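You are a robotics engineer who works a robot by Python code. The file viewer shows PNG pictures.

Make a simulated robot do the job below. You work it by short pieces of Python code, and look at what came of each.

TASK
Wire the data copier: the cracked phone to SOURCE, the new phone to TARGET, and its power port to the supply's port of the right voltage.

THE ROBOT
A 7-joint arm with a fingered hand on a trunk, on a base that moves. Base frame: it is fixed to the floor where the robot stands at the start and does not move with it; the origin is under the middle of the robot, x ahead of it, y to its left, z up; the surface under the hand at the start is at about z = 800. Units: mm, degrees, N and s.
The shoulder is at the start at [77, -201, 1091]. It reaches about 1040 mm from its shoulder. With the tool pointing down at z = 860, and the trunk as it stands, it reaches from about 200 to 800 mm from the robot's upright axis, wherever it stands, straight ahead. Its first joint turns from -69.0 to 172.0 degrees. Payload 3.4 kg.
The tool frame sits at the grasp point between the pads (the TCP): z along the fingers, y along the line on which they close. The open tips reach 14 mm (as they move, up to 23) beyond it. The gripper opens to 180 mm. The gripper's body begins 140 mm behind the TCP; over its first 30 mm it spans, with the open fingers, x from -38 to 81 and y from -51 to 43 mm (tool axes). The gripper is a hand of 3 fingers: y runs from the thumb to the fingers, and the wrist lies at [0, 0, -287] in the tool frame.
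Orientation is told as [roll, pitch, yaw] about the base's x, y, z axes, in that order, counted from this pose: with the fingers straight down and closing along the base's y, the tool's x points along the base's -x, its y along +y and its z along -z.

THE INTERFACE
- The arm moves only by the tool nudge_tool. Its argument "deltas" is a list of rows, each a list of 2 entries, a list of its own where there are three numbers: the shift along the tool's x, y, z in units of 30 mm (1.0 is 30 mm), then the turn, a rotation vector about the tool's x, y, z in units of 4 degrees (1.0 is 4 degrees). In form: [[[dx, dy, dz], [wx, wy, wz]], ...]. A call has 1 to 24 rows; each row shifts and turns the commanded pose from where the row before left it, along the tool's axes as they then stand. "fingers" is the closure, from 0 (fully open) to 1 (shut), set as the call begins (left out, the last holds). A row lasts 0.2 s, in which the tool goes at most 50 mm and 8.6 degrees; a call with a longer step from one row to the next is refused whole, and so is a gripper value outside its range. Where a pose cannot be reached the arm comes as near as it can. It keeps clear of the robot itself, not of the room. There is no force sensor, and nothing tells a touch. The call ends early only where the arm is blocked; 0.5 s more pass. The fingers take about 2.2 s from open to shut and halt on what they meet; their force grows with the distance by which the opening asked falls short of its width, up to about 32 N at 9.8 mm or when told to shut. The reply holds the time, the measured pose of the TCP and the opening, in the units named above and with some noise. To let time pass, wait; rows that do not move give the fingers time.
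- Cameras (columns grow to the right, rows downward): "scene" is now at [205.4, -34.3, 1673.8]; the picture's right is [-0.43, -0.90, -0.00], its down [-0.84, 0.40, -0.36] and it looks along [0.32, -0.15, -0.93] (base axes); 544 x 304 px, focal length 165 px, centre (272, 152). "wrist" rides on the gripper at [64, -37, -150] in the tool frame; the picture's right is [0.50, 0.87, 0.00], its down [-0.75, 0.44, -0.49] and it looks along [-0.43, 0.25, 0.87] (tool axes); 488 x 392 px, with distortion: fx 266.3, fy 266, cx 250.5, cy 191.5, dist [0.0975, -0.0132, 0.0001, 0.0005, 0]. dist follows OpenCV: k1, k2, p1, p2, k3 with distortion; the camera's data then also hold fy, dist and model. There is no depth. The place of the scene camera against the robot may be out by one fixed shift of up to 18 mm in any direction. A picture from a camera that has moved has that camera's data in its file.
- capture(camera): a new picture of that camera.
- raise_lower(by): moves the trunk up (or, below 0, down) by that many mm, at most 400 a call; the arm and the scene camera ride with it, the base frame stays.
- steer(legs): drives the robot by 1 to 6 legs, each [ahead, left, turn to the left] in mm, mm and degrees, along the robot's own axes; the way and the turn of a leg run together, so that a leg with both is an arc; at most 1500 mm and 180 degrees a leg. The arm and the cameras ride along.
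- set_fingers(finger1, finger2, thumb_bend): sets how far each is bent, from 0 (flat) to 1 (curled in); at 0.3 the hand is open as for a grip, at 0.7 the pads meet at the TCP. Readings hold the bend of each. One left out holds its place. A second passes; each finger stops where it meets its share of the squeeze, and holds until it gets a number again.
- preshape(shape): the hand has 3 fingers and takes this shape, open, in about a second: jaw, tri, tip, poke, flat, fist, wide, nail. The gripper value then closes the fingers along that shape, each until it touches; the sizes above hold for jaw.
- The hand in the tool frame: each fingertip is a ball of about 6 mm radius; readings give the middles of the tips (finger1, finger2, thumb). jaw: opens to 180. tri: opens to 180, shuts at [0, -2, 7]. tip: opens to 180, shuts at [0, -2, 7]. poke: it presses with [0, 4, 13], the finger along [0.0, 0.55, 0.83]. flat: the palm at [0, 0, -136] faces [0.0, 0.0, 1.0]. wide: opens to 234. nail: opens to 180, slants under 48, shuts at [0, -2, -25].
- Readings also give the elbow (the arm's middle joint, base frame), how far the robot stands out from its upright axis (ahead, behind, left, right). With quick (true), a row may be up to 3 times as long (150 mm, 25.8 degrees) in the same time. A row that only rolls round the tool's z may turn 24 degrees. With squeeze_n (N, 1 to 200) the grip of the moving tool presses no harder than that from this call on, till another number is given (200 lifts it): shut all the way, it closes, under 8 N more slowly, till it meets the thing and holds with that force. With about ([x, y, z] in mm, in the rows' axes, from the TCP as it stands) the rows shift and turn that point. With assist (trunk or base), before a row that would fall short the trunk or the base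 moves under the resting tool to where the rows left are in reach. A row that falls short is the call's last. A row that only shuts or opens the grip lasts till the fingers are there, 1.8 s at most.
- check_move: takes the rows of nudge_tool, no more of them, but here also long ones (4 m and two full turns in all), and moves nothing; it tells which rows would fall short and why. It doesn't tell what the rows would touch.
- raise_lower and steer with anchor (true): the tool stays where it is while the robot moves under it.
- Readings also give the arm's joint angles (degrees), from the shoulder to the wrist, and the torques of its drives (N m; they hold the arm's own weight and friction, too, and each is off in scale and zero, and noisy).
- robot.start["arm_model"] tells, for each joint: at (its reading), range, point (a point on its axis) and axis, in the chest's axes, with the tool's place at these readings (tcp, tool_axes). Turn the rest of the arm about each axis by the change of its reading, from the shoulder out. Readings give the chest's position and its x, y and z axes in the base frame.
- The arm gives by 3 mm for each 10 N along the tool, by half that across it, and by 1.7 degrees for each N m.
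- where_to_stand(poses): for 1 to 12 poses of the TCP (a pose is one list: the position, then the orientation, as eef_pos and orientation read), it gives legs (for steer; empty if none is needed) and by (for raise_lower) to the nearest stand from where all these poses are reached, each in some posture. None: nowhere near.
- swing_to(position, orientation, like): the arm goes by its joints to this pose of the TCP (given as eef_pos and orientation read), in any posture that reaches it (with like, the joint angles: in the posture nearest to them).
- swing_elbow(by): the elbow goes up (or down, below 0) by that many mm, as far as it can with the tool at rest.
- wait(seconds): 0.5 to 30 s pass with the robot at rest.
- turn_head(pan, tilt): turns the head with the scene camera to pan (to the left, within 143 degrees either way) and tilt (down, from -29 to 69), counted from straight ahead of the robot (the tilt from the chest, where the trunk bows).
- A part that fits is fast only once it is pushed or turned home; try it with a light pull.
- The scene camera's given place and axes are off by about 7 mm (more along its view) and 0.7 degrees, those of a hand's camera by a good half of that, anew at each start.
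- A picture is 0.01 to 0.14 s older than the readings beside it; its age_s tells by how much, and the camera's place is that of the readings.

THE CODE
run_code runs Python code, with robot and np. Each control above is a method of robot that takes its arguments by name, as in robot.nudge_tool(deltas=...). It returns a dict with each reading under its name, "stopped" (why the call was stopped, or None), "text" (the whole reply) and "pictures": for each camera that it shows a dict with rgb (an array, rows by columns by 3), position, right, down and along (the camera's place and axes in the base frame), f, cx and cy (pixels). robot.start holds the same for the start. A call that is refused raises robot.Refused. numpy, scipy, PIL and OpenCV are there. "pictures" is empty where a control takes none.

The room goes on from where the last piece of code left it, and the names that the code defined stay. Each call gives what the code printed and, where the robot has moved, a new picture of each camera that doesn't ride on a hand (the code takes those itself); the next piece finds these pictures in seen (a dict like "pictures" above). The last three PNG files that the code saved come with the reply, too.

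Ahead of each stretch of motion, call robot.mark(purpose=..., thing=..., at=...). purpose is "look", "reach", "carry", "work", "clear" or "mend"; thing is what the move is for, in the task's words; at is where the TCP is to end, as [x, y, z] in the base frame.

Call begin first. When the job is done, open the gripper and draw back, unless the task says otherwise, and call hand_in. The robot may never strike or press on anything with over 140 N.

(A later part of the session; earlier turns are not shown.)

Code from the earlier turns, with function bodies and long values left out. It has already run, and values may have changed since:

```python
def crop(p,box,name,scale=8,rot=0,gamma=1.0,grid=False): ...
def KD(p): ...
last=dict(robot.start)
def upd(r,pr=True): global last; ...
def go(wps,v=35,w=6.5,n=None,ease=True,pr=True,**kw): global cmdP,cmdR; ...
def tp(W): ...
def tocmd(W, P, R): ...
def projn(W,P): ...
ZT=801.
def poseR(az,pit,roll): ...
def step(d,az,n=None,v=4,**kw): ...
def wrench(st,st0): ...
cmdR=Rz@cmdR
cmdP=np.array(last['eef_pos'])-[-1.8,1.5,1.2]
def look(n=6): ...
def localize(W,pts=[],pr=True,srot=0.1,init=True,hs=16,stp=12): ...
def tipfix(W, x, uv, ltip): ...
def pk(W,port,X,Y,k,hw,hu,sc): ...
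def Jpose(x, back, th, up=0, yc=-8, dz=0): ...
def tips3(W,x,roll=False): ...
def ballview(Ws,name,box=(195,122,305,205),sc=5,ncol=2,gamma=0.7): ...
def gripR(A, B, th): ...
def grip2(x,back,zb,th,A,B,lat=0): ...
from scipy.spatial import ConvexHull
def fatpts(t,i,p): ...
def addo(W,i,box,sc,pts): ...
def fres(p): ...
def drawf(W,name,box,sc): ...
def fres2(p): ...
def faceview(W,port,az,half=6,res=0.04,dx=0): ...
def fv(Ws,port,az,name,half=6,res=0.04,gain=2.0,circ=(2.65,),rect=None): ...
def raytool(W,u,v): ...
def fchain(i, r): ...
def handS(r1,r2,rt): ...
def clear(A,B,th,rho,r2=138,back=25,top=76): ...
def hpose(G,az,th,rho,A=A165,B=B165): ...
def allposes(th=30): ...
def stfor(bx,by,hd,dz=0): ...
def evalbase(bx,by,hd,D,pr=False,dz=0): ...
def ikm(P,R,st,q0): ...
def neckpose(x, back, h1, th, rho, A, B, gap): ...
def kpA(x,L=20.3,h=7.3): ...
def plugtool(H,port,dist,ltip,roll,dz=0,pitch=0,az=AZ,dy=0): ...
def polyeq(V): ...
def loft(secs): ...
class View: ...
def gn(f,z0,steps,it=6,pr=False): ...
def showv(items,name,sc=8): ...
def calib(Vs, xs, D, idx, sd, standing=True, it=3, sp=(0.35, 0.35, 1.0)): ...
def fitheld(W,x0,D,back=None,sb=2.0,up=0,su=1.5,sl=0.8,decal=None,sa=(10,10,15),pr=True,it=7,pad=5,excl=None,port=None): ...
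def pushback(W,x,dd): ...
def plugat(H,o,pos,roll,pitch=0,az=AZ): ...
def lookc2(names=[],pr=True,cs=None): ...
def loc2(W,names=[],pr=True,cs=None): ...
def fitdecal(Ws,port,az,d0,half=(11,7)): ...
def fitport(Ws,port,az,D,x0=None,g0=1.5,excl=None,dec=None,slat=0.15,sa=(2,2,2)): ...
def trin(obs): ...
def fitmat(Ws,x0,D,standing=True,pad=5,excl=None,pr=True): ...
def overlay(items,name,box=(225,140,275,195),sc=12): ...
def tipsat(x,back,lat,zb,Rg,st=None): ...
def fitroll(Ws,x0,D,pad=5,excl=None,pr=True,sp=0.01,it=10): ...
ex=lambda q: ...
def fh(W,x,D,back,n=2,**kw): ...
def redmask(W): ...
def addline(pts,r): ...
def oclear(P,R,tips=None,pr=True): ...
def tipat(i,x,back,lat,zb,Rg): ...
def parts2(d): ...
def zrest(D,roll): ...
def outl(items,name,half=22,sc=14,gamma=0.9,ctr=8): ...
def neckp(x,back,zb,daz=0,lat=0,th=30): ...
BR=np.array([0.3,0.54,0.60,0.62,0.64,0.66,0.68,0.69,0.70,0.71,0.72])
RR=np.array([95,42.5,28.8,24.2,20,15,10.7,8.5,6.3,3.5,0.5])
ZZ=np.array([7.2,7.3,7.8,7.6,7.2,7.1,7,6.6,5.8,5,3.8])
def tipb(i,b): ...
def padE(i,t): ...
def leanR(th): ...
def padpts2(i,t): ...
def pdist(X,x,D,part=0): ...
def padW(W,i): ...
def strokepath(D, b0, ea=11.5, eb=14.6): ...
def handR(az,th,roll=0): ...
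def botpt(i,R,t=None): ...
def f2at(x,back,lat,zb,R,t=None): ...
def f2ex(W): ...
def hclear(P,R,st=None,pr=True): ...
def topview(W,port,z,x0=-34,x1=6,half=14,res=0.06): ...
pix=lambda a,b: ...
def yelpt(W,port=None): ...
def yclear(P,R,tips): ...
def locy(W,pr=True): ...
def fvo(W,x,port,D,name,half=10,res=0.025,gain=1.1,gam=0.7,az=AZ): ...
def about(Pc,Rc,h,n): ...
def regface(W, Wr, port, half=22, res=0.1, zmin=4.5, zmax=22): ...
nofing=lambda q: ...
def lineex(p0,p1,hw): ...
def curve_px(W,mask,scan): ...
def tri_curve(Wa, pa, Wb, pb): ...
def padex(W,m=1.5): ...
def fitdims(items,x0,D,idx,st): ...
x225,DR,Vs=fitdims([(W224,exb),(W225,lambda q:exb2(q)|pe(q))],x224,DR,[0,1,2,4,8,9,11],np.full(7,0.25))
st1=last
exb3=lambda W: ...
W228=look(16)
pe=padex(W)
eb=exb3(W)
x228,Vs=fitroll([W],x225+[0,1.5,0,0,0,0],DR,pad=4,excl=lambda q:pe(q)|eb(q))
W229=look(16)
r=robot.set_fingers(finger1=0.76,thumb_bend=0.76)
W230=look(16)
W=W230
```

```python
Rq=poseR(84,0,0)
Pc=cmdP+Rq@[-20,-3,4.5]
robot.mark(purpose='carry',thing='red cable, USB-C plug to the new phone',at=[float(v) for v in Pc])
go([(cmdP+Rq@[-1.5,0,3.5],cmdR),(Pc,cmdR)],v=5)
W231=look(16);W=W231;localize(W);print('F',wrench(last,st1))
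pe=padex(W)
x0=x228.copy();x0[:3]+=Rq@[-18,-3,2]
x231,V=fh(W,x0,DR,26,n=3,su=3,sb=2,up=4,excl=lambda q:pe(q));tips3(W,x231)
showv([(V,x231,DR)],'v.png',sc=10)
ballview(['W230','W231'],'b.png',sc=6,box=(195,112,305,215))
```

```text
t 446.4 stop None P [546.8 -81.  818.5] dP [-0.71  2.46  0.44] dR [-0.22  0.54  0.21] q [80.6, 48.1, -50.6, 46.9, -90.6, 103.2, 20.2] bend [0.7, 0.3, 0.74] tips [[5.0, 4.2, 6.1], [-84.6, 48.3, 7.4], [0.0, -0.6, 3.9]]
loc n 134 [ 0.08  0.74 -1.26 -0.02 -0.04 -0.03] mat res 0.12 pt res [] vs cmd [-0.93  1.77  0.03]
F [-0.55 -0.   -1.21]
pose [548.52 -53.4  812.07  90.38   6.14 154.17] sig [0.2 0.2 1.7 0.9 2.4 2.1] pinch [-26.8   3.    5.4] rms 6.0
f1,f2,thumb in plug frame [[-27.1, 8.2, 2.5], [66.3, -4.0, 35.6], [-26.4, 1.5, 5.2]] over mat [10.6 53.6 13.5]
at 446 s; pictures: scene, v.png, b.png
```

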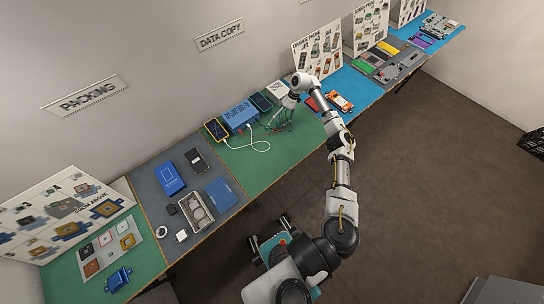

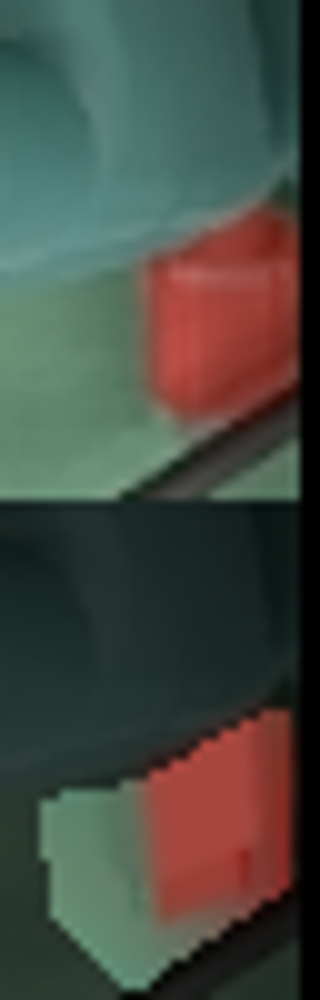

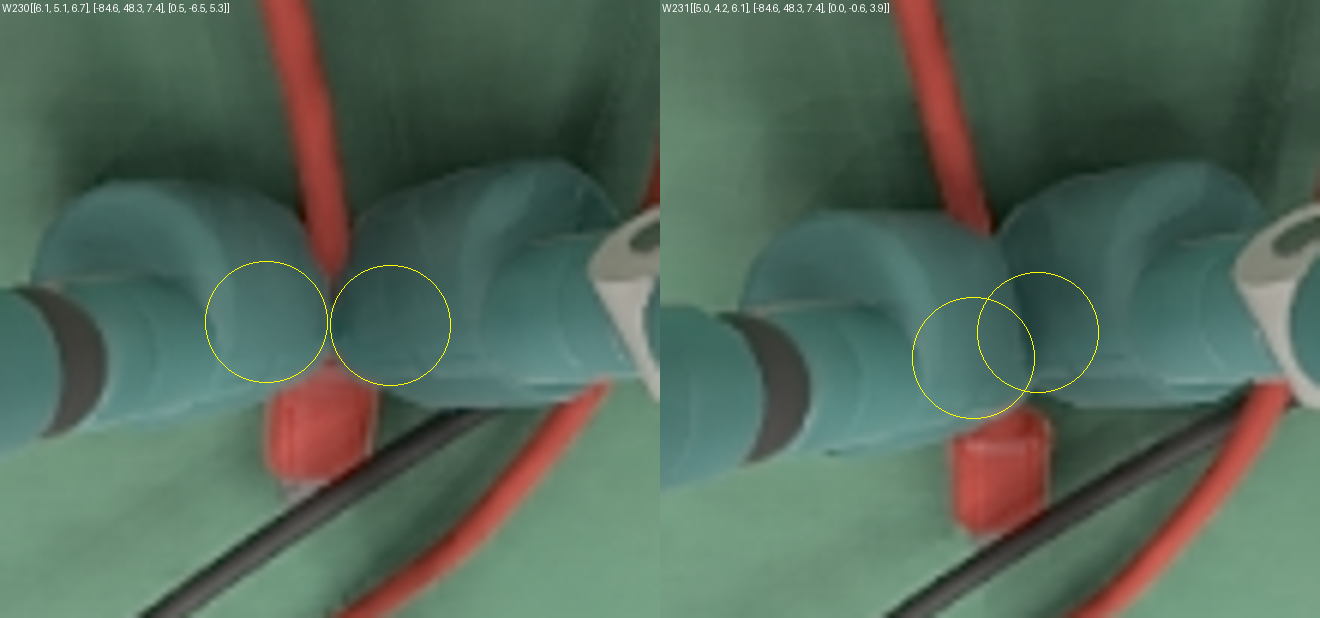

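```python
import re
ks=sorted([k for k in globals() if re.fullmatch(r'W\d+',k)],key=lambda k:int(k[1:]))
prev=None
for k in ks:
    Wk=globals()[k]
    if not isinstance(Wk,dict) or 'st' not in Wk: continue
    s=Wk['st'];t=np.array(s['fingertips'])
    try: P,R=tp(Wk)
    except Exception: continue
    T=P+t@R.T;lean=np.degrees(np.arccos(-R[2,2]))
    print(k,int(s['clock']),s.get('shape'),s['bend'],'sep',round(np.linalg.norm(t[0]-t[2]),1),'P',P[:2].round(),'h',(T[:,2]-ZT).round(1),'lean',round(lean))
```

```text
W0 0 jaw [0.3, 0.3, 0.3] sep 164.3 P [ 428. -111.] h [269.7 269.3 268.5] lean 0
W1 2 jaw [0.3, 0.3, 0.3] sep 164.3 P [ 451. -105.] h [168.4 198.8 153.5] lean 16
W2 4 jaw [0.54, 0.54, 0.54] sep 73.6 P [450. -93.] h [ 78.1 110.   78.3] lean 30
W3 6 fingers [0.64, 0.27, 0.64] sep 34.7 P [451. -95.] h [ 83.7 141.1  84.9] lean 30
W4 8 fingers [0.64, 0.22, 0.64] sep 34.7 P [446. -59.] h [32.3 95.1 33.7] lean 30
W5 9 fingers [0.64, 0.22, 0.64] sep 34.7 P [443. -56.] h [ 8.  71.1  9.3] lean 30
W6 12 fingers [0.69, 0.22, 0.66] sep 18.1 P [445. -54.] h [ 7.8 69.6  8.3] lean 30
W7 13 fingers [0.69, 0.22, 0.67] sep 18.6 P [444. -54.] h [23.6 86.1 24.7] lean 30
W8 18 fingers [0.69, 0.22, 0.67] sep 18.5 P [ 566. -253.] h [ 64.6 127.3  65.5] lean 30
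W9 19 fingers [0.69, 0.22, 0.67] sep 18.5 P [ 618. -254.] h [ 41.7 105.9  42.5] lean 31
W10 20 fingers [0.69, 0.22, 0.67] sep 18.5 P [ 626. -255.] h [ 42.1 106.4  42.9] lean 31
W11 21 fingers [0.69, 0.22, 0.67] sep 19.2 P [ 630. -255.] h [ 42.3 106.7  42.6] lean 31
W12 22 fingers [0.69, 0.22, 0.67] sep 18.9 P [ 633. -256.] h [ 43.1 106.9  43. ] lean 31
W13 23 fingers [0.68, 0.22, 0.67] sep 19.8 P [ 637. -256.] h [ 39.9 106.2  41.3] lean 31
W14 24 fingers [0.68, 0.22, 0.66] sep 18.3 P [ 638. -254.] h [ 40.5 106.7  42.1] lean 31
W15 26 fingers [0.71, 0.22, 0.68] sep 19.8 P [ 641. -255.] h [ 52.6 106.7  43.9] lean 31
W16 27 fingers [0.64, 0.22, 0.64] sep 36.0 P [ 644. -254.] h [ 40.9 105.3  40.3] lean 31
W17 31 fingers [0.68, 0.22, 0.68] sep 19.2 P [ 627. -258.] h [38.4 99.  39.1] lean 30
W18 32 fingers [0.68, 0.22, 0.68] sep 18.7 P [ 633. -259.] h [ 39.4 100.3  40.4] lean 30
W19 34 fingers [0.67, 0.22, 0.7] sep 17.3 P [ 628. -259.] h [ 38.4 100.   40.1] lean 30
W20 35 fingers [0.67, 0.22, 0.7] sep 18.2 P [ 630. -259.] h [35.7 98.8 37.3] lean 30
W21 36 fingers [0.67, 0.22, 0.7] sep 18.1 P [ 632. -261.] h [ 36.1 100.1  39.4] lean 30
W22 37 fingers [0.67, 0.22, 0.7] sep 18.3 P [ 636. -261.] h [ 35.8 101.7  40.7] lean 30
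W23 39 fingers [0.62, 0.22, 0.64] sep 37.6 P [ 628. -260.] h [ 36.3 101.2  38.6] lean 30
W24 41 fingers [0.62, 0.22, 0.64] sep 37.0 P [ 609. -237.] h [ 37.9 101.8  39.8] lean 30
W25 42 fingers [0.62, 0.22, 0.64] sep 39.2 P [ 617. -235.] h [36.4 98.9 38.3] lean 29
W26 44 fingers [0.62, 0.22, 0.65] sep 36.1 P [ 621. -234.] h [37.2 99.3 40. ] lean 29
W27 45 fingers [0.62, 0.22, 0.65] sep 34.9 P [ 626. -236.] h [37.1 99.1 41. ] lean 29
W28 46 fingers [0.62, 0.22, 0.63] sep 36.7 P [ 635. -235.] h [36.5 99.5 41.4] lean 29
W29 49 fingers [0.62, 0.22, 0.66] sep 39.0 P [ 600. -237.] h [ 61.5 124.8  60.4] lean 30
W30 51 fingers [0.62, 0.22, 0.66] sep 39.0 P [ 587. -272.] h [52.9 98.8 51.2] lean 20
W31 54 fingers [0.62, 0.22, 0.66] sep 39.0 P [ 623. -260.] h [35.2 99.1 34.1] lean 30
W32 56 fingers [0.69, 0.22, 0.7] sep 12.7 P [ 621. -260.] h [39.9 98.9 39. ] lean 30
W33 57 fingers [0.69, 0.22, 0.69] sep 14.7 P [ 625. -260.] h [38.7 97.3 40.2] lean 29
W34 58 fingers [0.68, 0.22, 0.69] sep 20.6 P [ 634. -262.] h [40.4 97.4 39.4] lean 30
W35 62 fingers [0.65, 0.22, 0.65] sep 30.3 P [ 587. -272.] h [55.  99.  54.5] lean 20
W36 71 fingers [0.65, 0.22, 0.65] sep 30.3 P [456.  28.] h [100.5 154.7  99.8] lean 26
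W37 73 fingers [0.65, 0.22, 0.65] sep 30.3 P [406. -61.] h [34.1 95.6 33.5] lean 30
W38 77 fingers [0.66, 0.22, 0.66] sep 25.3 P [406. -60.] h [ 8.2 69.5  8.9] lean 30
W39 79 fingers [0.66, 0.22, 0.69] sep 22.4 P [404. -59.] h [ 7.7 69.1  8.8] lean 30
W40 81 fingers [0.68, 0.22, 0.67] sep 18.3 P [403. -59.] h [ 8.2 67.5  8.6] lean 30
W41 82 fingers [0.69, 0.22, 0.69] sep 14.6 P [404. -60.] h [27.1 86.8 28.3] lean 30
W42 87 nail [0.7, 0.7, 0.48] sep 33.6 P [404. -60.] h [84.6 99.6 84.5] lean 30
W43 91 fingers [0.64, 0.22, 0.66] sep 30.3 P [411. -58.] h [ 7.5 70.7  7.4] lean 30
W44 93 fingers [0.66, 0.22, 0.66] sep 28.3 P [412. -61.] h [ 9.  71.4  8.4] lean 30
W45 93 fingers [0.66, 0.22, 0.66] sep 28.3 P [412. -61.] h [ 9.1 71.5  8.4] lean 30
W46 94 fingers [0.68, 0.22, 0.68] sep 19.6 P [412. -61.] h [ 9.8 71.5  9.9] lean 30
W47 96 fingers [0.68, 0.22, 0.68] sep 18.7 P [419. -60.] h [15.2 76.6 15. ] lean 30
Traceback (most recent call last):
  File "code413", line 7, in <module>
    s=Wk['st'];t=np.array(s['fingertips'])
                          ~^^^^^^^^^^^^^^
KeyError: 'fingertips'
at 446 s; pictures: none, as the robot has not moved
```

```python
for k in ks:
    if int(k[1:])<=47: continue
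    Wk=globals()[k]
    try:
        s=Wk['st'];t=np.array(s['fingertips']);P,R=tp(Wk)
    except Exception: continue
    T=P+t@R.T;lean=np.degrees(np.arccos(-R[2,2]))
    if int(k[1:])<200: print(k[1:],s.get('shape')[:1],*s['bend'],'s',round(np.linalg.norm(t[0]-t[2]),1),*P[:2].round().astype(int),'h',*(T[:,2]-ZT).round(1),'L',round(lean))
W=W231;pe=padex(W)
crop(W,(215,150,305,230),'c.png',scale=12,grid=10)
```

```text
5
56 f 0.66 0.22 0.66 s 20.3 641 2 h 33.8 109.5 43.6 L 35
57 f 0.66 0.22 0.66 s 19.0 638 -3 h 39.1 90.1 39.8 L 40
58 f 0.69 0.22 0.7 s 21.4 646 -3 h 50.7 90.0 35.3 L 40
59 f 0.66 0.0 0.63 s 32.4 645 -3 h 45.3 116.2 27.2 L 40
60 f 0.66 0.0 0.63 s 32.4 633 1 h 17.0 98.9 14.7 L 25
61 f 0.66 0.0 0.64 s 31.0 631 1 h 9.8 92.1 7.8 L 25
62 f 0.68 0.0 0.69 s 19.5 632 3 h 7.7 90.1 7.0 L 25
63 f 0.68 0.0 0.69 s 18.3 631 6 h 41.5 128.7 42.8 L 27
64 f 0.68 0.0 0.69 s 18.4 636 6 h 43.2 131.9 44.0 L 28
65 f 0.68 0.0 0.69 s 18.5 642 6 h 42.4 132.0 44.0 L 28
66 f 0.68 0.0 0.69 s 19.0 645 5 h 41.5 132.4 43.5 L 28
67 f 0.7 0.0 0.67 s 13.8 652 5 h 41.4 131.8 42.5 L 28
68 f 0.67 0.0 0.72 s 14.4 638 7 h 14.4 98.5 16.5 L 28
69 f 0.69 0.0 0.7 s 18.1 639 8 h 16.6 98.9 15.3 L 28
70 f 0.63 0.0 0.59 s 45.5 638 7 h 9.0 98.2 10.0 L 28
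71 f 0.71 0.0 0.61 s 29.1 640 25 h 18.6 102.3 19.0 L 32
72 f 0.71 0.0 0.61 s 29.1 640 27 h 7.5 91.0 7.8 L 32
73 f 0.72 0.0 0.66 s 18.9 640 25 h 11.9 92.3 8.5 L 32
74 f 0.71 0.0 0.66 s 19.4 623 14 h 45.5 132.3 41.8 L 35
75 f 0.73 0.0 0.66 s 20.6 634 13 h 48.9 136.1 40.7 L 38
76 f 0.71 0.0 0.67 s 19.8 632 13 h 43.2 135.7 41.3 L 38
77 f 0.71 0.0 0.67 s 19.8 632 13 h 43.5 135.7 41.5 L 38
78 f 0.71 0.0 0.67 s 19.8 637 11 h 42.6 135.1 40.6 L 38
79 f 0.71 0.0 0.66 s 19.0 641 11 h 42.3 135.2 40.3 L 38
80 f 0.72 0.0 0.67 s 18.8 647 12 h 46.9 136.8 41.9 L 38
81 f 0.71 0.0 0.67 s 18.1 647 12 h 45.3 136.3 41.5 L 38
82 f 0.71 0.0 0.67 s 19.6 647 12 h 43.9 136.0 41.3 L 38
83 f 0.71 0.0 0.67 s 19.6 644 13 h 42.5 134.9 39.8 L 38
84 f 0.69 0.0 0.62 s 28.5 621 15 h 8.0 104.2 10.5 L 38
85 f 0.67 0.0 0.64 s 30.0 605 11 h 9.7 97.5 11.0 L 28
86 f 0.68 0.0 0.65 s 23.6 608 10 h 8.1 94.6 8.7 L 28
87 f 0.68 0.0 0.66 s 23.6 608 10 h 7.8 94.2 8.4 L 28
88 f 0.7 0.0 0.68 s 20.5 608 10 h 10.2 95.3 7.8 L 28
89 f 0.7 0.0 0.67 s 20.9 618 9 h 45.1 130.2 41.9 L 28
90 f 0.7 0.0 0.67 s 20.9 625 10 h 43.0 140.2 39.9 L 34
91 f 0.7 0.0 0.67 s 20.8 629 10 h 43.2 140.0 39.6 L 35
92 f 0.71 0.0 0.68 s 18.2 637 10 h 45.6 140.3 40.4 L 35
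93 f 0.7 0.0 0.68 s 19.7 602 2 h 10.5 106.2 7.9 L 35
94 f 0.68 0.0 0.62 s 32.1 602 1 h 7.8 106.1 7.6 L 35
95 f 0.68 0.0 0.61 s 34.0 602 2 h 7.9 106.2 8.1 L 35
96 f 0.69 0.34 0.63 s 27.4 599 1 h 18.4 38.5 20.6 L 19
97 f 0.69 0.69 0.63 s 27.7 602 3 h 16.9 16.7 17.1 L 5
98 f 0.69 0.69 0.63 s 27.7 601 5 h 7.5 7.3 7.8 L 5
99 f 0.67 0.71 0.65 s 26.8 601 2 h 6.9 11.3 7.7 L 5
100 f 0.65 0.71 0.67 s 28.4 599 2 h 8.3 11.9 7.1 L 5
101 f 0.65 0.71 0.67 s 28.4 600 -3 h 12.0 15.6 10.8 L 5
102 f 0.65 0.68 0.6 s 40.4 599 -2 h 11.8 16.3 10.9 L 5
103 f 0.71 0.0 0.6 s 30.9 596 5 h 24.1 101.5 24.1 L 30
104 f 0.71 0.0 0.6 s 30.9 599 4 h 8.1 87.4 7.5 L 30
105 f 0.71 0.0 0.63 s 22.2 599 4 h 8.9 87.5 8.7 L 30
106 f 0.71 0.0 0.65 s 18.7 599 4 h 9.9 87.1 9.4 L 30
107 f 0.71 0.0 0.65 s 19.9 598 4 h 7.3 86.2 8.3 L 30
108 f 0.71 0.0 0.65 s 19.9 617 11 h 42.3 121.3 43.3 L 30
109 f 0.71 0.0 0.65 s 19.9 625 10 h 42.1 123.6 43.2 L 32
110 f 0.71 0.0 0.66 s 19.5 625 10 h 43.8 123.7 42.7 L 32
111 f 0.71 0.0 0.66 s 18.7 632 8 h 42.1 131.5 41.8 L 37
112 f 0.7 0.0 0.66 s 19.2 636 7 h 40.1 131.6 41.8 L 37
113 f 0.7 0.0 0.66 s 18.9 640 9 h 39.5 131.8 42.1 L 37
114 f 0.7 0.0 0.66 s 18.9 640 10 h 39.6 131.8 42.2 L 37
115 f 0.7 0.0 0.66 s 19.7 641 8 h 40.0 140.9 40.9 L 37
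116 f 0.7 0.0 0.66 s 19.5 635 9 h 41.0 141.6 41.3 L 37
117 f 0.72 0.0 0.74 s 10.7 634 8 h 49.0 141.4 43.5 L 37
118 f 0.66 0.0 0.66 s 26.1 634 8 h 35.9 141.1 40.0 L 37
119 f 0.66 0.0 0.66 s 26.1 629 19 h 17.1 116.7 17.2 L 34
120 f 0.67 0.0 0.67 s 23.3 630 19 h 9.0 107.9 8.5 L 34
121 f 0.67 0.0 0.66 s 22.5 630 19 h 8.4 107.2 7.8 L 34
122 f 0.68 0.0 0.68 s 17.8 629 19 h 7.8 105.0 7.8 L 34
123 f 0.7 0.0 0.68 s 13.1 614 4 h 44.8 138.4 44.9 L 33
124 f 0.7 0.0 0.68 s 12.5 615 4 h 45.2 151.9 44.4 L 40
125 f 0.7 0.0 0.68 s 12.5 620 4 h 45.6 152.4 44.8 L 40
126 f 0.7 0.0 0.68 s 13.1 623 5 h 45.0 152.6 45.0 L 40
127 f 0.7 0.0 0.68 s 12.7 627 4 h 43.9 152.1 44.8 L 40
128 f 0.7 0.0 0.68 s 12.7 632 4 h 43.9 151.7 44.7 L 40
129 f 0.7 0.0 0.67 s 11.8 633 5 h 43.1 151.1 44.7 L 40
130 f 0.66 0.0 0.66 s 26.0 633 5 h 38.8 151.3 40.3 L 40
131 f 0.66 0.0 0.66 s 26.0 502 -60 h 60.6 142.9 71.6 L 34
132 f 0.7 0.0 0.62 s 27.9 500 -60 h 19.9 75.4 26.1 L 26
133 f 0.7 0.0 0.62 s 27.9 501 -59 h 7.6 64.1 13.7 L 27
134 f 0.7 0.0 0.65 s 22.0 503 -58 h 7.5 64.0 13.4 L 27
135 f 0.7 0.0 0.66 s 20.3 503 -58 h 7.5 64.0 13.2 L 27
136 f 0.72 0.0 0.68 s 12.3 503 -58 h 13.3 64.0 12.3 L 27
137 f 0.7 0.0 0.62 s 28.6 503 -58 h 6.2 64.1 15.1 L 27
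138 f 0.68 0.0 0.68 s 19.7 511 -57 h 20.0 118.5 20.2 L 34
139 f 0.68 0.0 0.68 s 19.7 511 -56 h 9.3 107.9 9.5 L 34
140 f 0.69 0.0 0.69 s 13.0 510 -57 h 11.1 107.0 13.4 L 34
141 f 0.69 0.0 0.75 s 13.0 570 15 h 30.4 131.0 34.5 L 37
142 f 0.7 0.0 0.75 s 10.8 653 131 h 90.3 153.2 99.6 L 57
143 f 0.7 0.0 0.75 s 9.4 655 121 h 97.4 190.5 94.7 L 46
144 f 0.7 0.0 0.75 s 9.9 654 114 h 93.1 173.9 88.9 L 52
145 f 0.7 0.0 0.75 s 9.9 654 106 h 90.1 170.7 85.9 L 51
146 f 0.7 0.0 0.75 s 9.9 654 104 h 93.4 174.0 88.9 L 51
147 f 0.7 0.0 0.75 s 9.9 611 120 h 50.5 128.7 45.6 L 53
148 f 0.7 0.0 0.75 s 9.9 618 120 h 47.8 130.8 42.8 L 55
149 f 0.7 0.0 0.75 s 9.9 621 120 h 48.5 132.1 43.5 L 55
150 f 0.7 0.0 0.75 s 9.9 624 119 h 49.1 132.7 44.2 L 55
151 f 0.7 0.0 0.75 s 9.7 626 120 h 46.5 130.4 40.1 L 55
152 f 0.7 0.0 0.76 s 9.8 631 120 h 46.2 130.8 40.6 L 55
153 f 0.71 0.0 0.68 s 8.1 633 121 h 44.9 130.8 39.7 L 55
154 f 0.71 0.0 0.68 s 9.0 633 121 h 45.1 130.9 39.4 L 55
155 f 0.66 0.0 0.65 s 25.1 631 122 h 45.7 132.3 31.7 L 55
156 f 0.66 0.0 0.66 s 27.3 515 45 h 97.4 210.7 91.2 L 48
157 f 0.66 0.0 0.66 s 27.3 418 -8 h 38.1 137.6 38.5 L 34
158 f 0.66 0.0 0.66 s 27.8 429 11 h 10.9 110.7 11.8 L 34
159 f 0.67 0.0 0.66 s 26.6 441 12 h 15.0 114.7 15.7 L 34
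160 f 0.66 0.0 0.66 s 25.5 435 -7 h 7.3 107.4 7.9 L 34
161 f 0.7 0.0 0.76 s 9.4 433 -7 h 14.0 106.8 14.7 L 34
162 f 0.7 0.0 0.76 s 9.4 653 140 h 94.9 174.1 90.2 L 50
163 f 0.69 0.0 0.73 s 8.9 656 131 h 86.6 165.1 84.9 L 50
164 f 0.69 0.0 0.73 s 8.9 654 131 h 90.6 168.9 88.9 L 50
165 f 0.7 0.0 0.74 s 6.6 617 233 h 45.6 88.2 49.5 L 56
166 f 0.66 0.0 0.66 s 25.9 637 164 h 26.2 126.0 26.6 L 34
167 f 0.66 0.0 0.66 s 25.9 639 182 h 16.2 115.4 16.3 L 34
168 f 0.66 0.0 0.65 s 26.7 620 177 h 14.3 113.4 13.2 L 33
169 f 0.66 0.0 0.65 s 26.7 377 2 h 40.5 140.1 39.4 L 34
170 f 0.66 0.0 0.66 s 26.6 359 4 h 17.5 116.6 17.1 L 33
171 f 0.66 0.0 0.66 s 26.6 375 -12 h 25.7 125.4 25.4 L 34
172 f 0.66 0.0 0.66 s 26.6 377 -15 h 9.7 109.2 9.4 L 34
173 f 0.7 0.0 0.74 s 10.4 377 -15 h 15.6 108.9 14.5 L 34
174 f 0.72 0.0 0.73 s 7.3 387 3 h 37.2 141.7 34.5 L 41
175 f 0.58 0.68 0.58 s 57.6 396 -1 h 29.0 32.7 28.2 L 9
176 f 0.58 0.68 0.58 s 57.6 372 -6 h 13.7 17.1 12.7 L 9
177 f 0.67 0.68 0.66 s 25.2 372 -5 h 15.4 17.1 14.7 L 9
178 f 0.67 0.68 0.68 s 22.2 369 -5 h 9.2 17.5 7.8 L 31
179 f 0.7 0.68 0.73 s 9.0 369 -4 h 10.9 15.9 11.3 L 31
180 f 0.7 0.46 0.73 s 9.0 369 -4 h 10.9 35.9 11.2 L 31
181 f 0.7 0.45 0.73 s 9.0 370 -2 h 21.5 47.0 21.8 L 31
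182 f 0.7 0.25 0.73 s 9.0 369 -3 h 21.9 79.6 22.3 L 31
183 f 0.7 0.22 0.73 s 9.0 610 67 h 43.3 108.8 43.9 L 34
184 f 0.7 0.22 0.73 s 9.0 618 66 h 44.8 111.6 44.8 L 35
185 f 0.7 0.22 0.73 s 9.0 622 66 h 43.6 110.4 43.6 L 35
186 f 0.71 0.07 0.73 s 10.5 625 67 h 44.2 130.9 42.9 L 35
187 f 0.72 0.02 0.69 s 7.6 631 65 h 47.6 138.9 43.2 L 35
188 f 0.72 0.0 0.68 s 7.4 632 66 h 46.2 139.4 42.1 L 34
189 f 0.66 0.0 0.66 s 28.2 630 67 h 39.2 140.5 37.9 L 35
190 f 0.66 0.0 0.66 s 28.2 611 88 h 85.4 142.8 84.9 L 14
191 f 0.59 0.68 0.59 s 54.2 623 185 h 23.4 30.0 24.3 L 14
192 f 0.59 0.68 0.59 s 54.2 622 163 h 9.8 16.4 10.3 L 14
193 f 0.68 0.68 0.64 s 25.6 622 157 h 7.8 17.3 7.8 L 32
194 f 0.71 0.68 0.68 s 12.6 624 155 h 10.7 14.6 8.5 L 32
195 f 0.7 0.68 0.72 s 9.7 622 157 h 14.5 20.7 14.4 L 32
196 f 0.71 0.46 0.72 s 5.7 620 231 h 51.7 80.4 51.2 L 34
197 f 0.59 0.66 0.59 s 53.7 615 264 h 23.5 29.2 23.5 L 13
198 f 0.59 0.66 0.59 s 53.7 623 243 h 9.6 15.5 9.9 L 13
199 f 0.67 0.66 0.68 s 20.3 623 243 h 11.3 15.5 10.6 L 13
at 446 s; pictures: c.png
```

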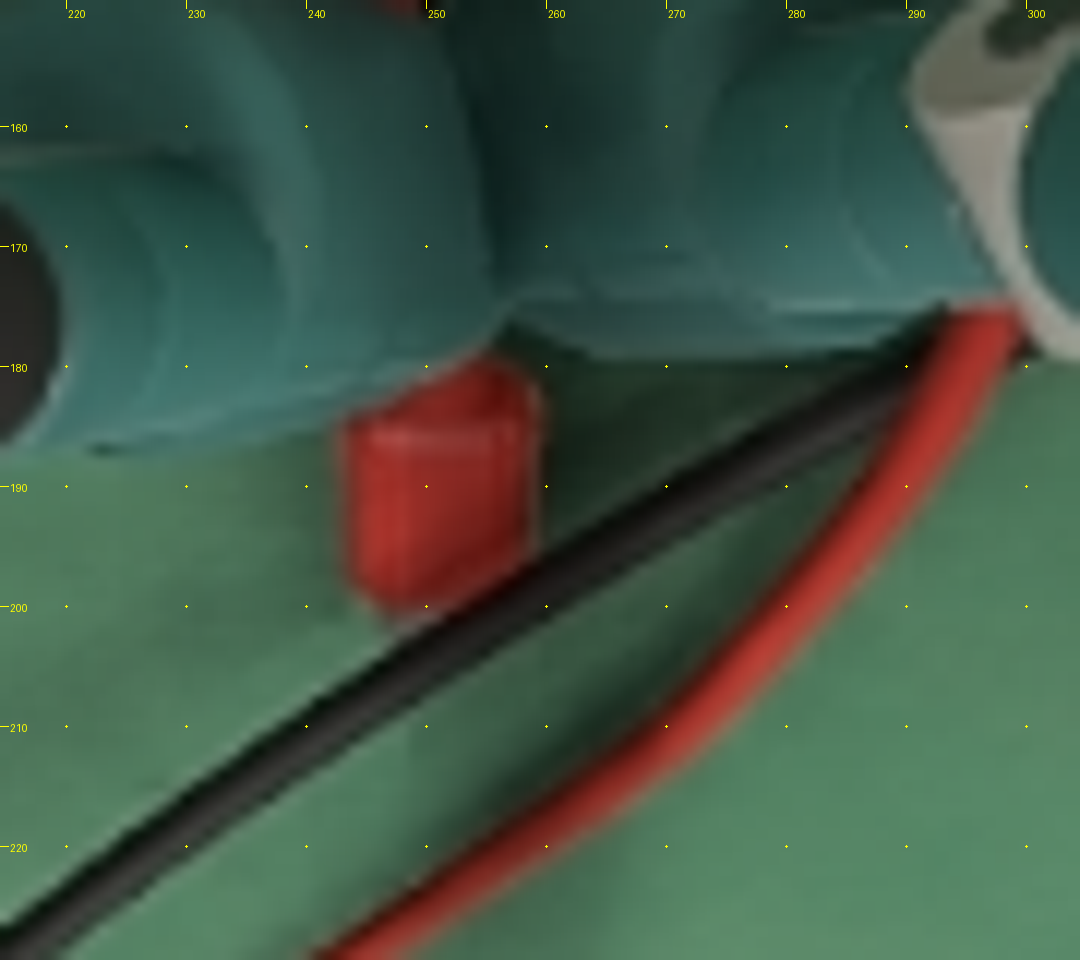

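```python
ballview(['W199','W200','W201','W202','W229','W230'],'b.png',sc=6,box=(205,125,295,200),ncol=3)
W=W231;pe=padex(W);eb=lineex((215,229),(290,181),4)
x231,Vs=fitroll([W],x228+[0,-5,0,0,0,0],DR,pad=4,excl=lambda q:pe(q)|eb(q));tips3(W,x231)
showv([(Vs[0],x231,DR)],'v.png',sc=10)
print(BR,RR,ZZ)
```

```text
[547.22 -39.95 805.94  84.22   0.   213.58] [0.2  0.33 0.72 2.79] 5.0
f1,f2,thumb in plug frame [[-41.2, 2.6, 5.7], [49.0, 0.0, 48.6], [-40.1, -4.0, 8.5]] over mat [10.6 53.6 13.5]
[0.3  0.54 0.6  0.62 0.64 0.66 0.68 0.69 0.7  0.71 0.72] [95.  42.5 28.8 24.2 20.  15.  10.7  8.5  6.3  3.5  0.5] [7.2 7.3 7.8 7.6 7.2 7.1 7.  6.6 5.8 5.  3.8]
at 446 s; pictures: b.png, v.png
```

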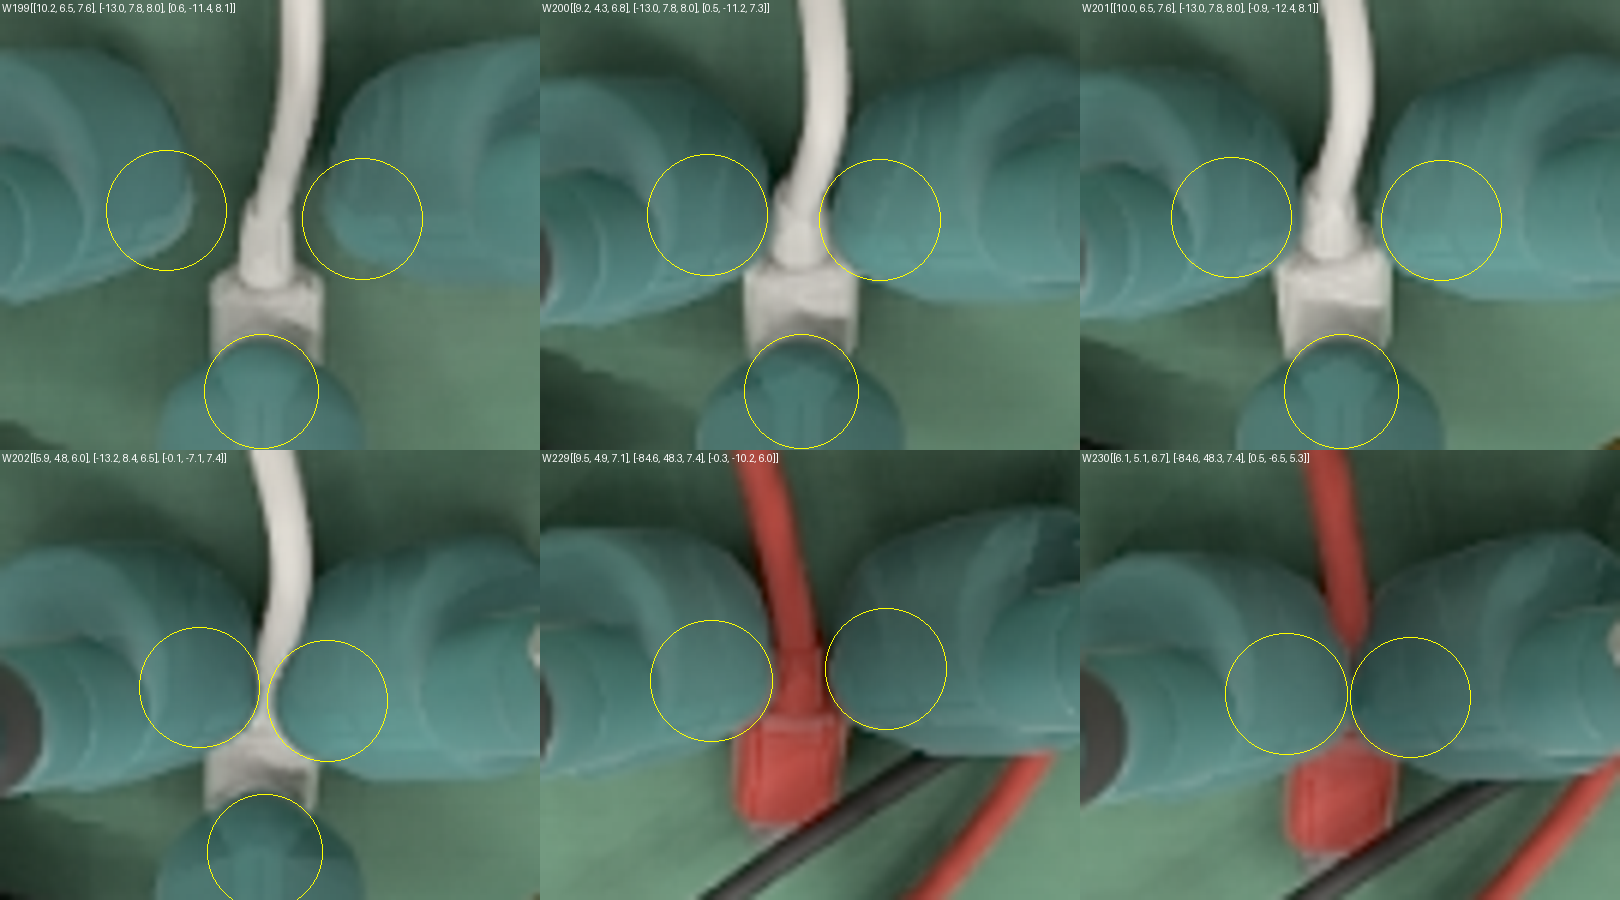

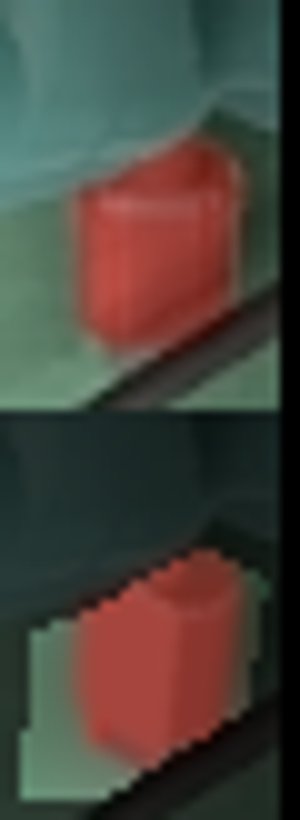

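```python
robot.mark(purpose='mend',thing='red USB-C plug: drag it out from under the black cable',at=[float(v) for v in cmdP])
r=robot.set_fingers(finger1=0.675,thumb_bend=0.675,finger2=0.60);upd(r)
W232=look(16);W=W232;localize(W)
def padex3(W,m=1.5):
    E=[ConvexHull(projn(W,padW(W,i))).equations for i in(0,1,2)]
    return lambda q:np.any([(q@e[:,:2].T+e[:,2]).max(1)<m for e in E],0)
pe=padex3(W)
x0=x231.copy();x0[5]=180
x232,Vs=fitmat([W],x0,DR,standing=False,pad=4,excl=lambda q:pe(q)|eb(q));tips3(W,x232)
showv([(Vs[0],x232,DR)],'v.png',sc=10)
ballview(['W231','W232'],'b.png',sc=5,box=(185,112,315,250))
```

```text
t 447.7 stop None P [546.9 -80.9 818.4] dP [-0.61  2.56  0.34] dR [-0.27  0.46  0.18] q [80.6, 48.1, -50.6, 47.0, -90.6, 103.2, 20.2] bend [0.67, 0.42, 0.67] tips [[10.9, 6.3, 7.0], [-58.9, 34.0, 14.1], [0.1, -13.2, 7.6]]
loc n 137 [-0.27  0.43 -1.02  0.02 -0.13 -0.05] mat res 0.1 pt res [] vs cmd [-0.93  1.4   0.17]
[546.89 -38.76 804.29  86.78   0.   180.  ] [0.1  0.15 0.3 ] 5.7
f1,f2,thumb in plug frame [[-45.8, 8.8, 4.9], [24.0, -2.1, 31.3], [-45.9, -13.5, 4.2]] over mat [ 8.2 34.6  7.5]
at 448 s; pictures: scene, v.png, b.png
```

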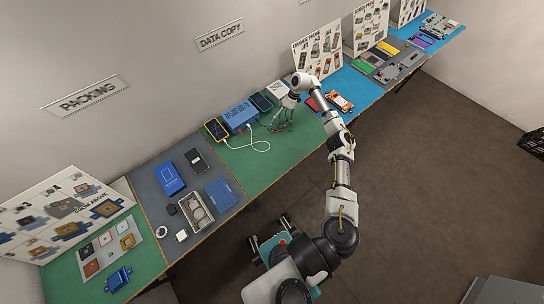

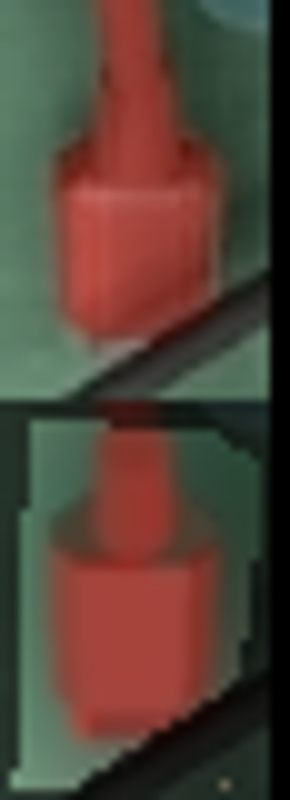

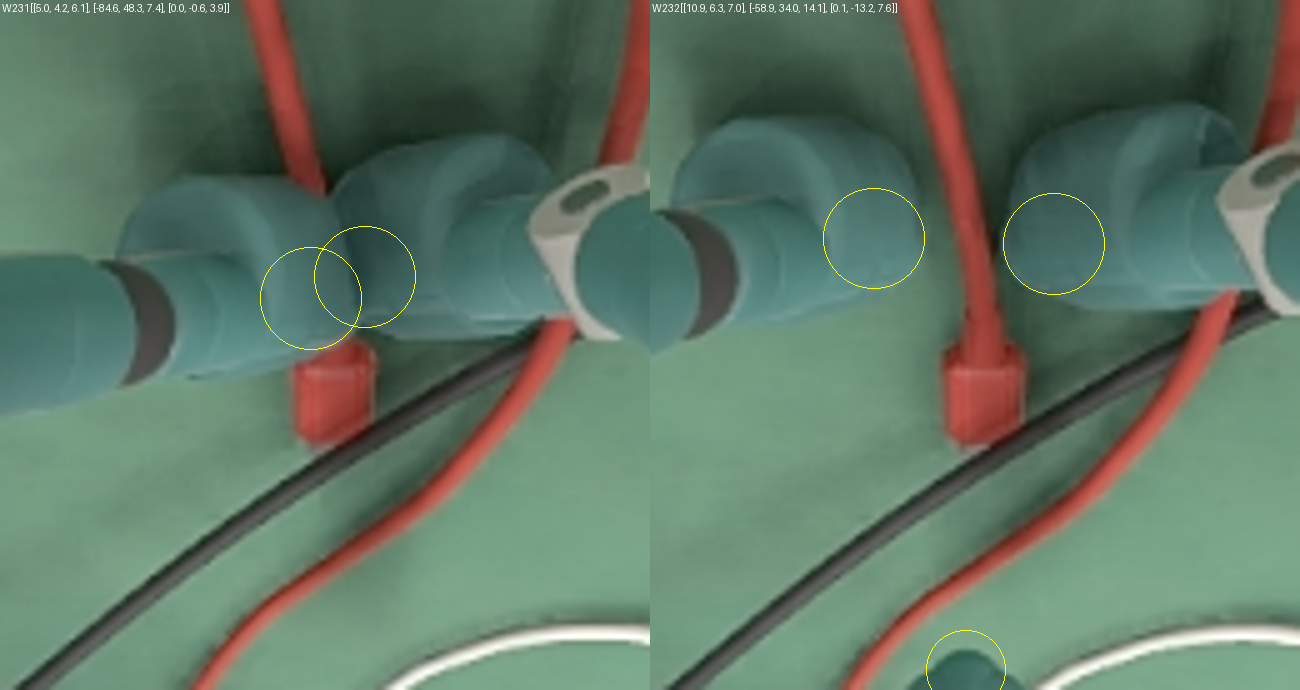

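```python
r=robot.set_fingers(finger2=0.60);upd(r)
W233=look(12);W=W233;localize(W);tips3(W,x232)
ballview(['W232','W233'],'b.png',sc=5,box=(185,112,315,250))
```

```text
t 449.2 stop None P [546.9 -80.9 818.4] dP [-0.61  2.56  0.34] dR [-0.27  0.46  0.18] q [80.6, 48.1, -50.6, 47.0, -90.6, 103.2, 20.2] bend [0.67, 0.51, 0.67] tips [[10.9, 6.3, 7.0], [-41.1, 23.4, 14.2], [0.1, -13.2, 7.6]]
loc n 130 [-0.19  0.44 -1.05  0.02 -0.11 -0.05] mat res 0.09 pt res [] vs cmd [-0.89  1.42  0.16]
f1,f2,thumb in plug frame [[-45.8, 8.8, 4.9], [5.5, -2.4, 22.1], [-45.9, -13.5, 4.2]] over mat [ 8.2 25.3  7.4]
at 449 s; pictures: scene, b.png
```

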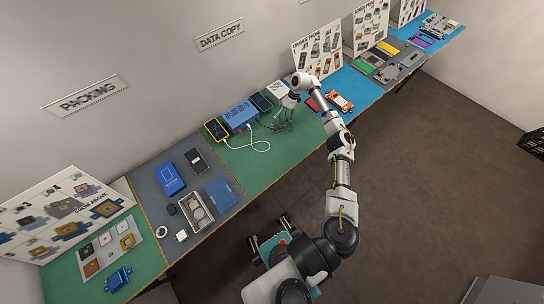

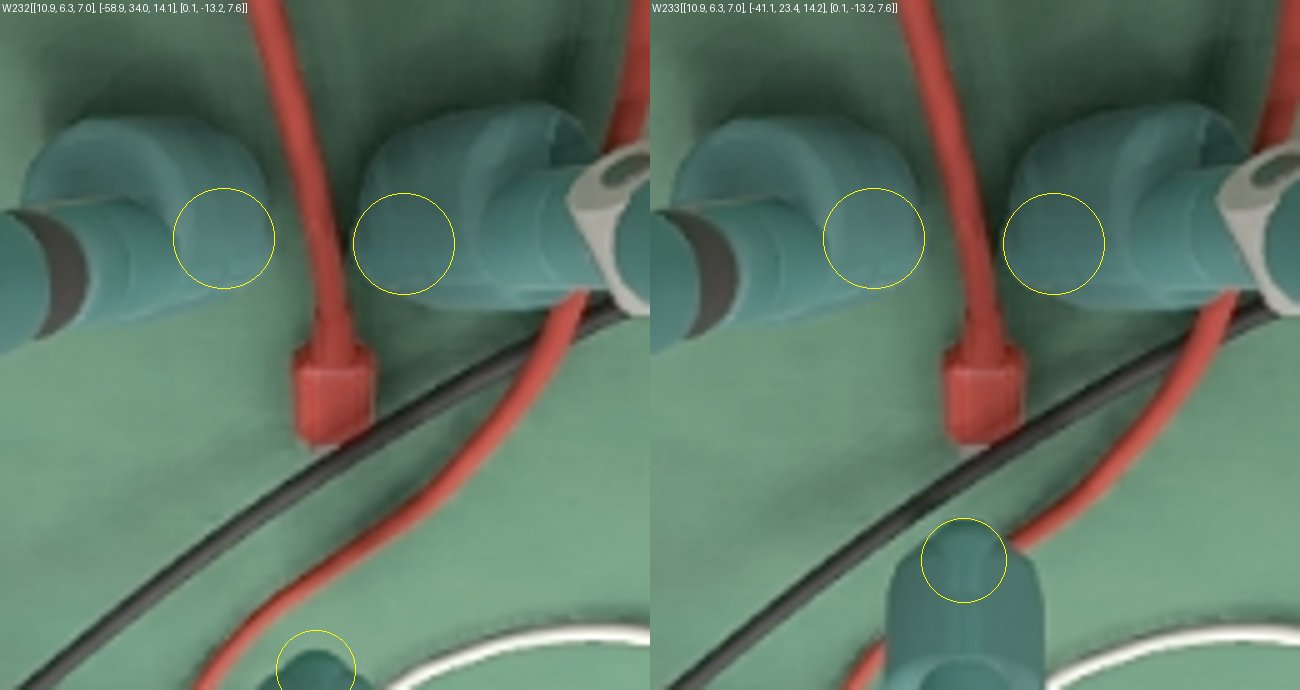

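```python
def ballat(x,back,lat,h,R,t):
    G=x[:3]+poseR(x[3],0,0)@[-back,lat,0];G[2]=ZT+h;return G-R@np.array(t)
Rg=handR(84,9);t2=tipb(1,0.60)
Pg=ballat(x232,15,-1,22,Rg,t2);Pc,Rc=tocmd(W233,Pg,Rg)
mo=(np.array(last['fingertips'][0])+last['fingertips'][2])/2
wp=[(cmdP+[0,0,5],cmdR)]
cp,cr=cmdP.copy(),cmdR.copy();cmdP=cmdP+[0,0,5];wp+=about(Pc,Rc,mo,3);cmdP=cp
for p,r_ in wp: print(p,((p+r_@mo)[2]-ZT).round(1),((p+r_@np.array(last['fingertips'][1]))[2]-ZT).round(1))
go(wp,v=6,w=4.5,squeeze_n=14)
W234=look(12);W=W234;localize(W);tips3(W,x232)
ballview(['W233','W234'],'b.png',sc=5,box=(185,112,315,250))
```

```text
[547.51 -83.46 823.06] 12.6 30.5
[546.61 -83.84 824.15] 14.0 26.7
[545.72 -84.26 825.14] 15.4 22.7
[544.84 -84.72 826.04] 16.8 18.7
t 451.0 stop None P [543.5 -81.8 825.2] dP [-1.34  2.92 -0.84] dR [-0.    0.2  -0.14] q [83.9, 50.1, -55.6, 61.6, -100.8, 102.4, 33.8] bend [0.67, 0.6, 0.67] tips [[10.9, 6.3, 7.0], [-24.6, 15.1, 7.3], [0.1, -13.2, 7.6]]
loc n 487 [ 0.04  0.01  0.73 -0.2  -0.05 -0.04] mat res 0.09 pt res [] vs cmd [-1.3   1.16  0.07]
f1,f2,thumb in plug frame [[-49.4, 12.0, 13.9], [-15.2, 0.2, 19.4], [-50.8, -10.3, 13.2]] over mat [17.2 22.7 16.5]
at 451 s; pictures: scene, b.png
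```

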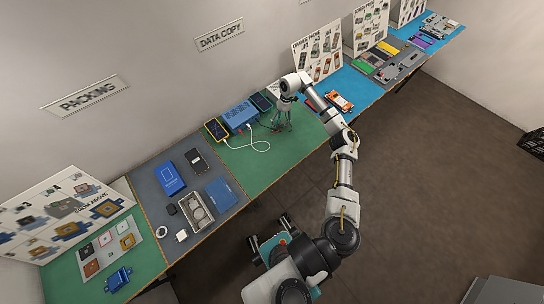

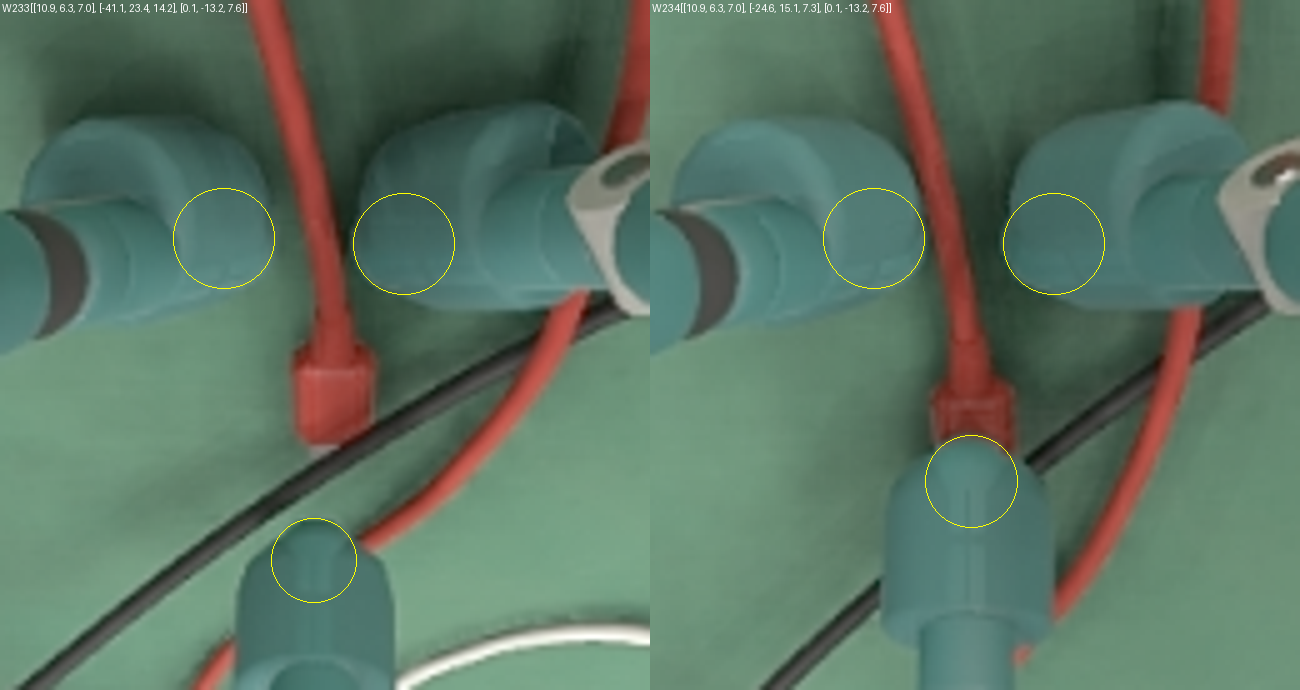

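```python
st1=last
Rg=handR(89,4);t2=np.array(last['fingertips'][1])
Pg=ballat(x232,15.5,0,13.4,Rg,t2);Pc,Rc=tocmd(W234,Pg,Rg)
go(about(Pc,Rc,t2,3),v=4,w=3)
W235=look(12);W=W235;localize(W);tips3(W,x232);print('F',wrench(last,st1))
ballview(['W234','W235'],'b.png',sc=5,box=(185,112,315,250))
```

```text
t 452.4 stop None P [546.3 -81.9 819.8] dP [-1.28  2.8   0.2 ] dR [ 0.07  0.4  -0.15] q [85.2, 49.1, -58.1, 63.7, -104.8, 102.7, 31.3] bend [0.67, 0.6, 0.67] tips [[10.9, 6.3, 7.0], [-25.0, 14.2, 6.7], [0.1, -13.2, 7.6]]
loc n 341 [-0.76  0.68  0.04  0.09 -0.17  0.19] mat res 0.08 pt res [] vs cmd [-0.82  1.94  0.86]
f1,f2,thumb in plug frame [[-50.2, 8.3, 8.8], [-14.8, -1.5, 11.4], [-49.7, -14.0, 8.2]] over mat [12.  14.6 11.5]
F [ 0.64 -0.41 -1.12]
at 452 s; pictures: scene, b.png
```

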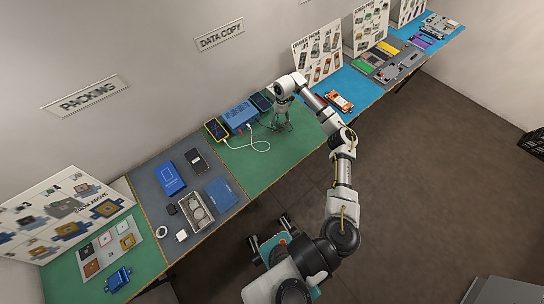

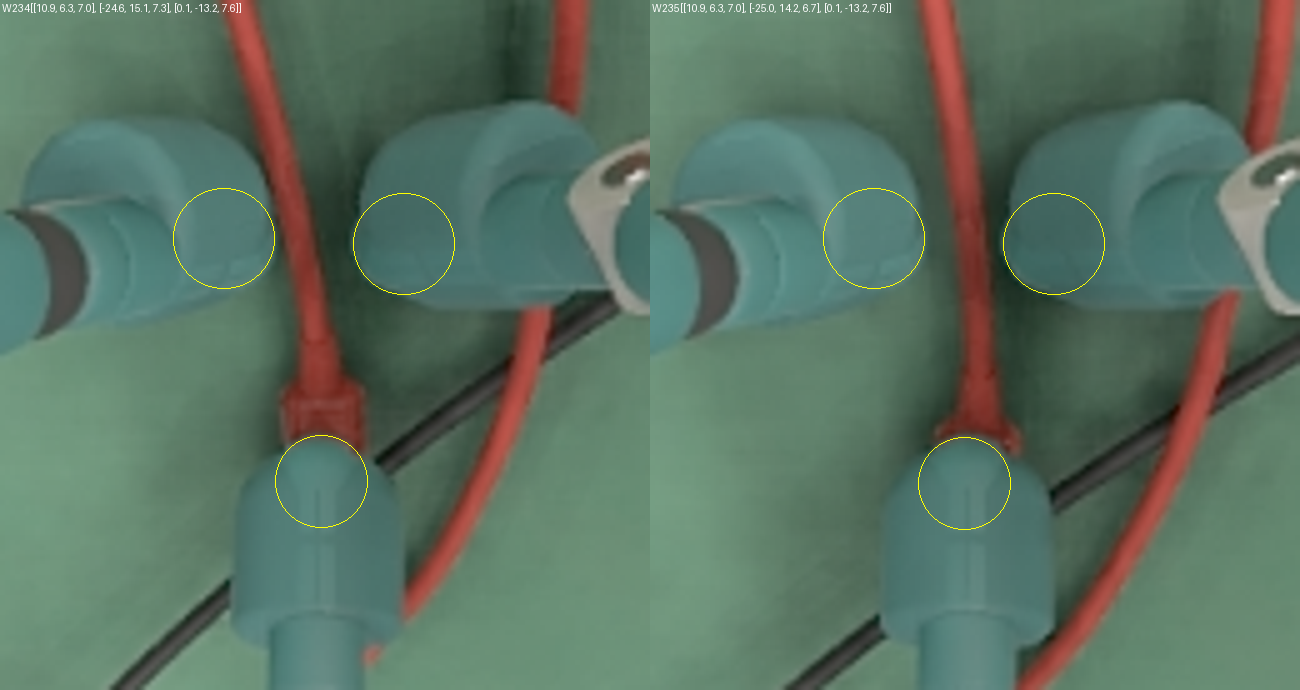

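```python
Rq=poseR(88,0,0)
robot.mark(purpose='mend',thing='red USB-C plug: drag it out from under the black cable',at=[float(v) for v in cmdP+Rq@[-24,-1,-0.4]])
go([(cmdP+Rq@[-2,0.5,-0.4],cmdR),(cmdP+Rq@[-24,-1,-0.4],cmdR)],v=5)
W236=look(12);W=W236;localize(W);tips3(W,x232);print('F',wrench(last,st1))
ballview(['W235','W236'],'b.png',sc=4,box=(170,60,335,270))
```

```text
t 454.2 stop None P [ 547.5 -105.7  818.2] dP [-0.24  3.02 -1.  ] dR [ 0.07  0.4  -0.15] q [85.7, 49.5, -58.2, 60.3, -105.3, 102.3, 27.7] bend [0.67, 0.6, 0.67] tips [[10.9, 6.3, 7.0], [-24.3, 13.9, 7.7], [0.1, -13.2, 7.6]]
loc n 314 [-1.52  1.08 -0.39 -0.   -0.12 -0.06] mat res 0.07 pt res [] vs cmd [-1.03  2.27 -0.01]
f1,f2,thumb in plug frame [[-73.8, 7.0, 7.5], [-39.2, -2.7, 9.1], [-73.3, -15.2, 6.9]] over mat [10.8 12.3 10.2]
F [ 0.57 -0.37  0.52]
at 454 s; pictures: scene, b.png
```

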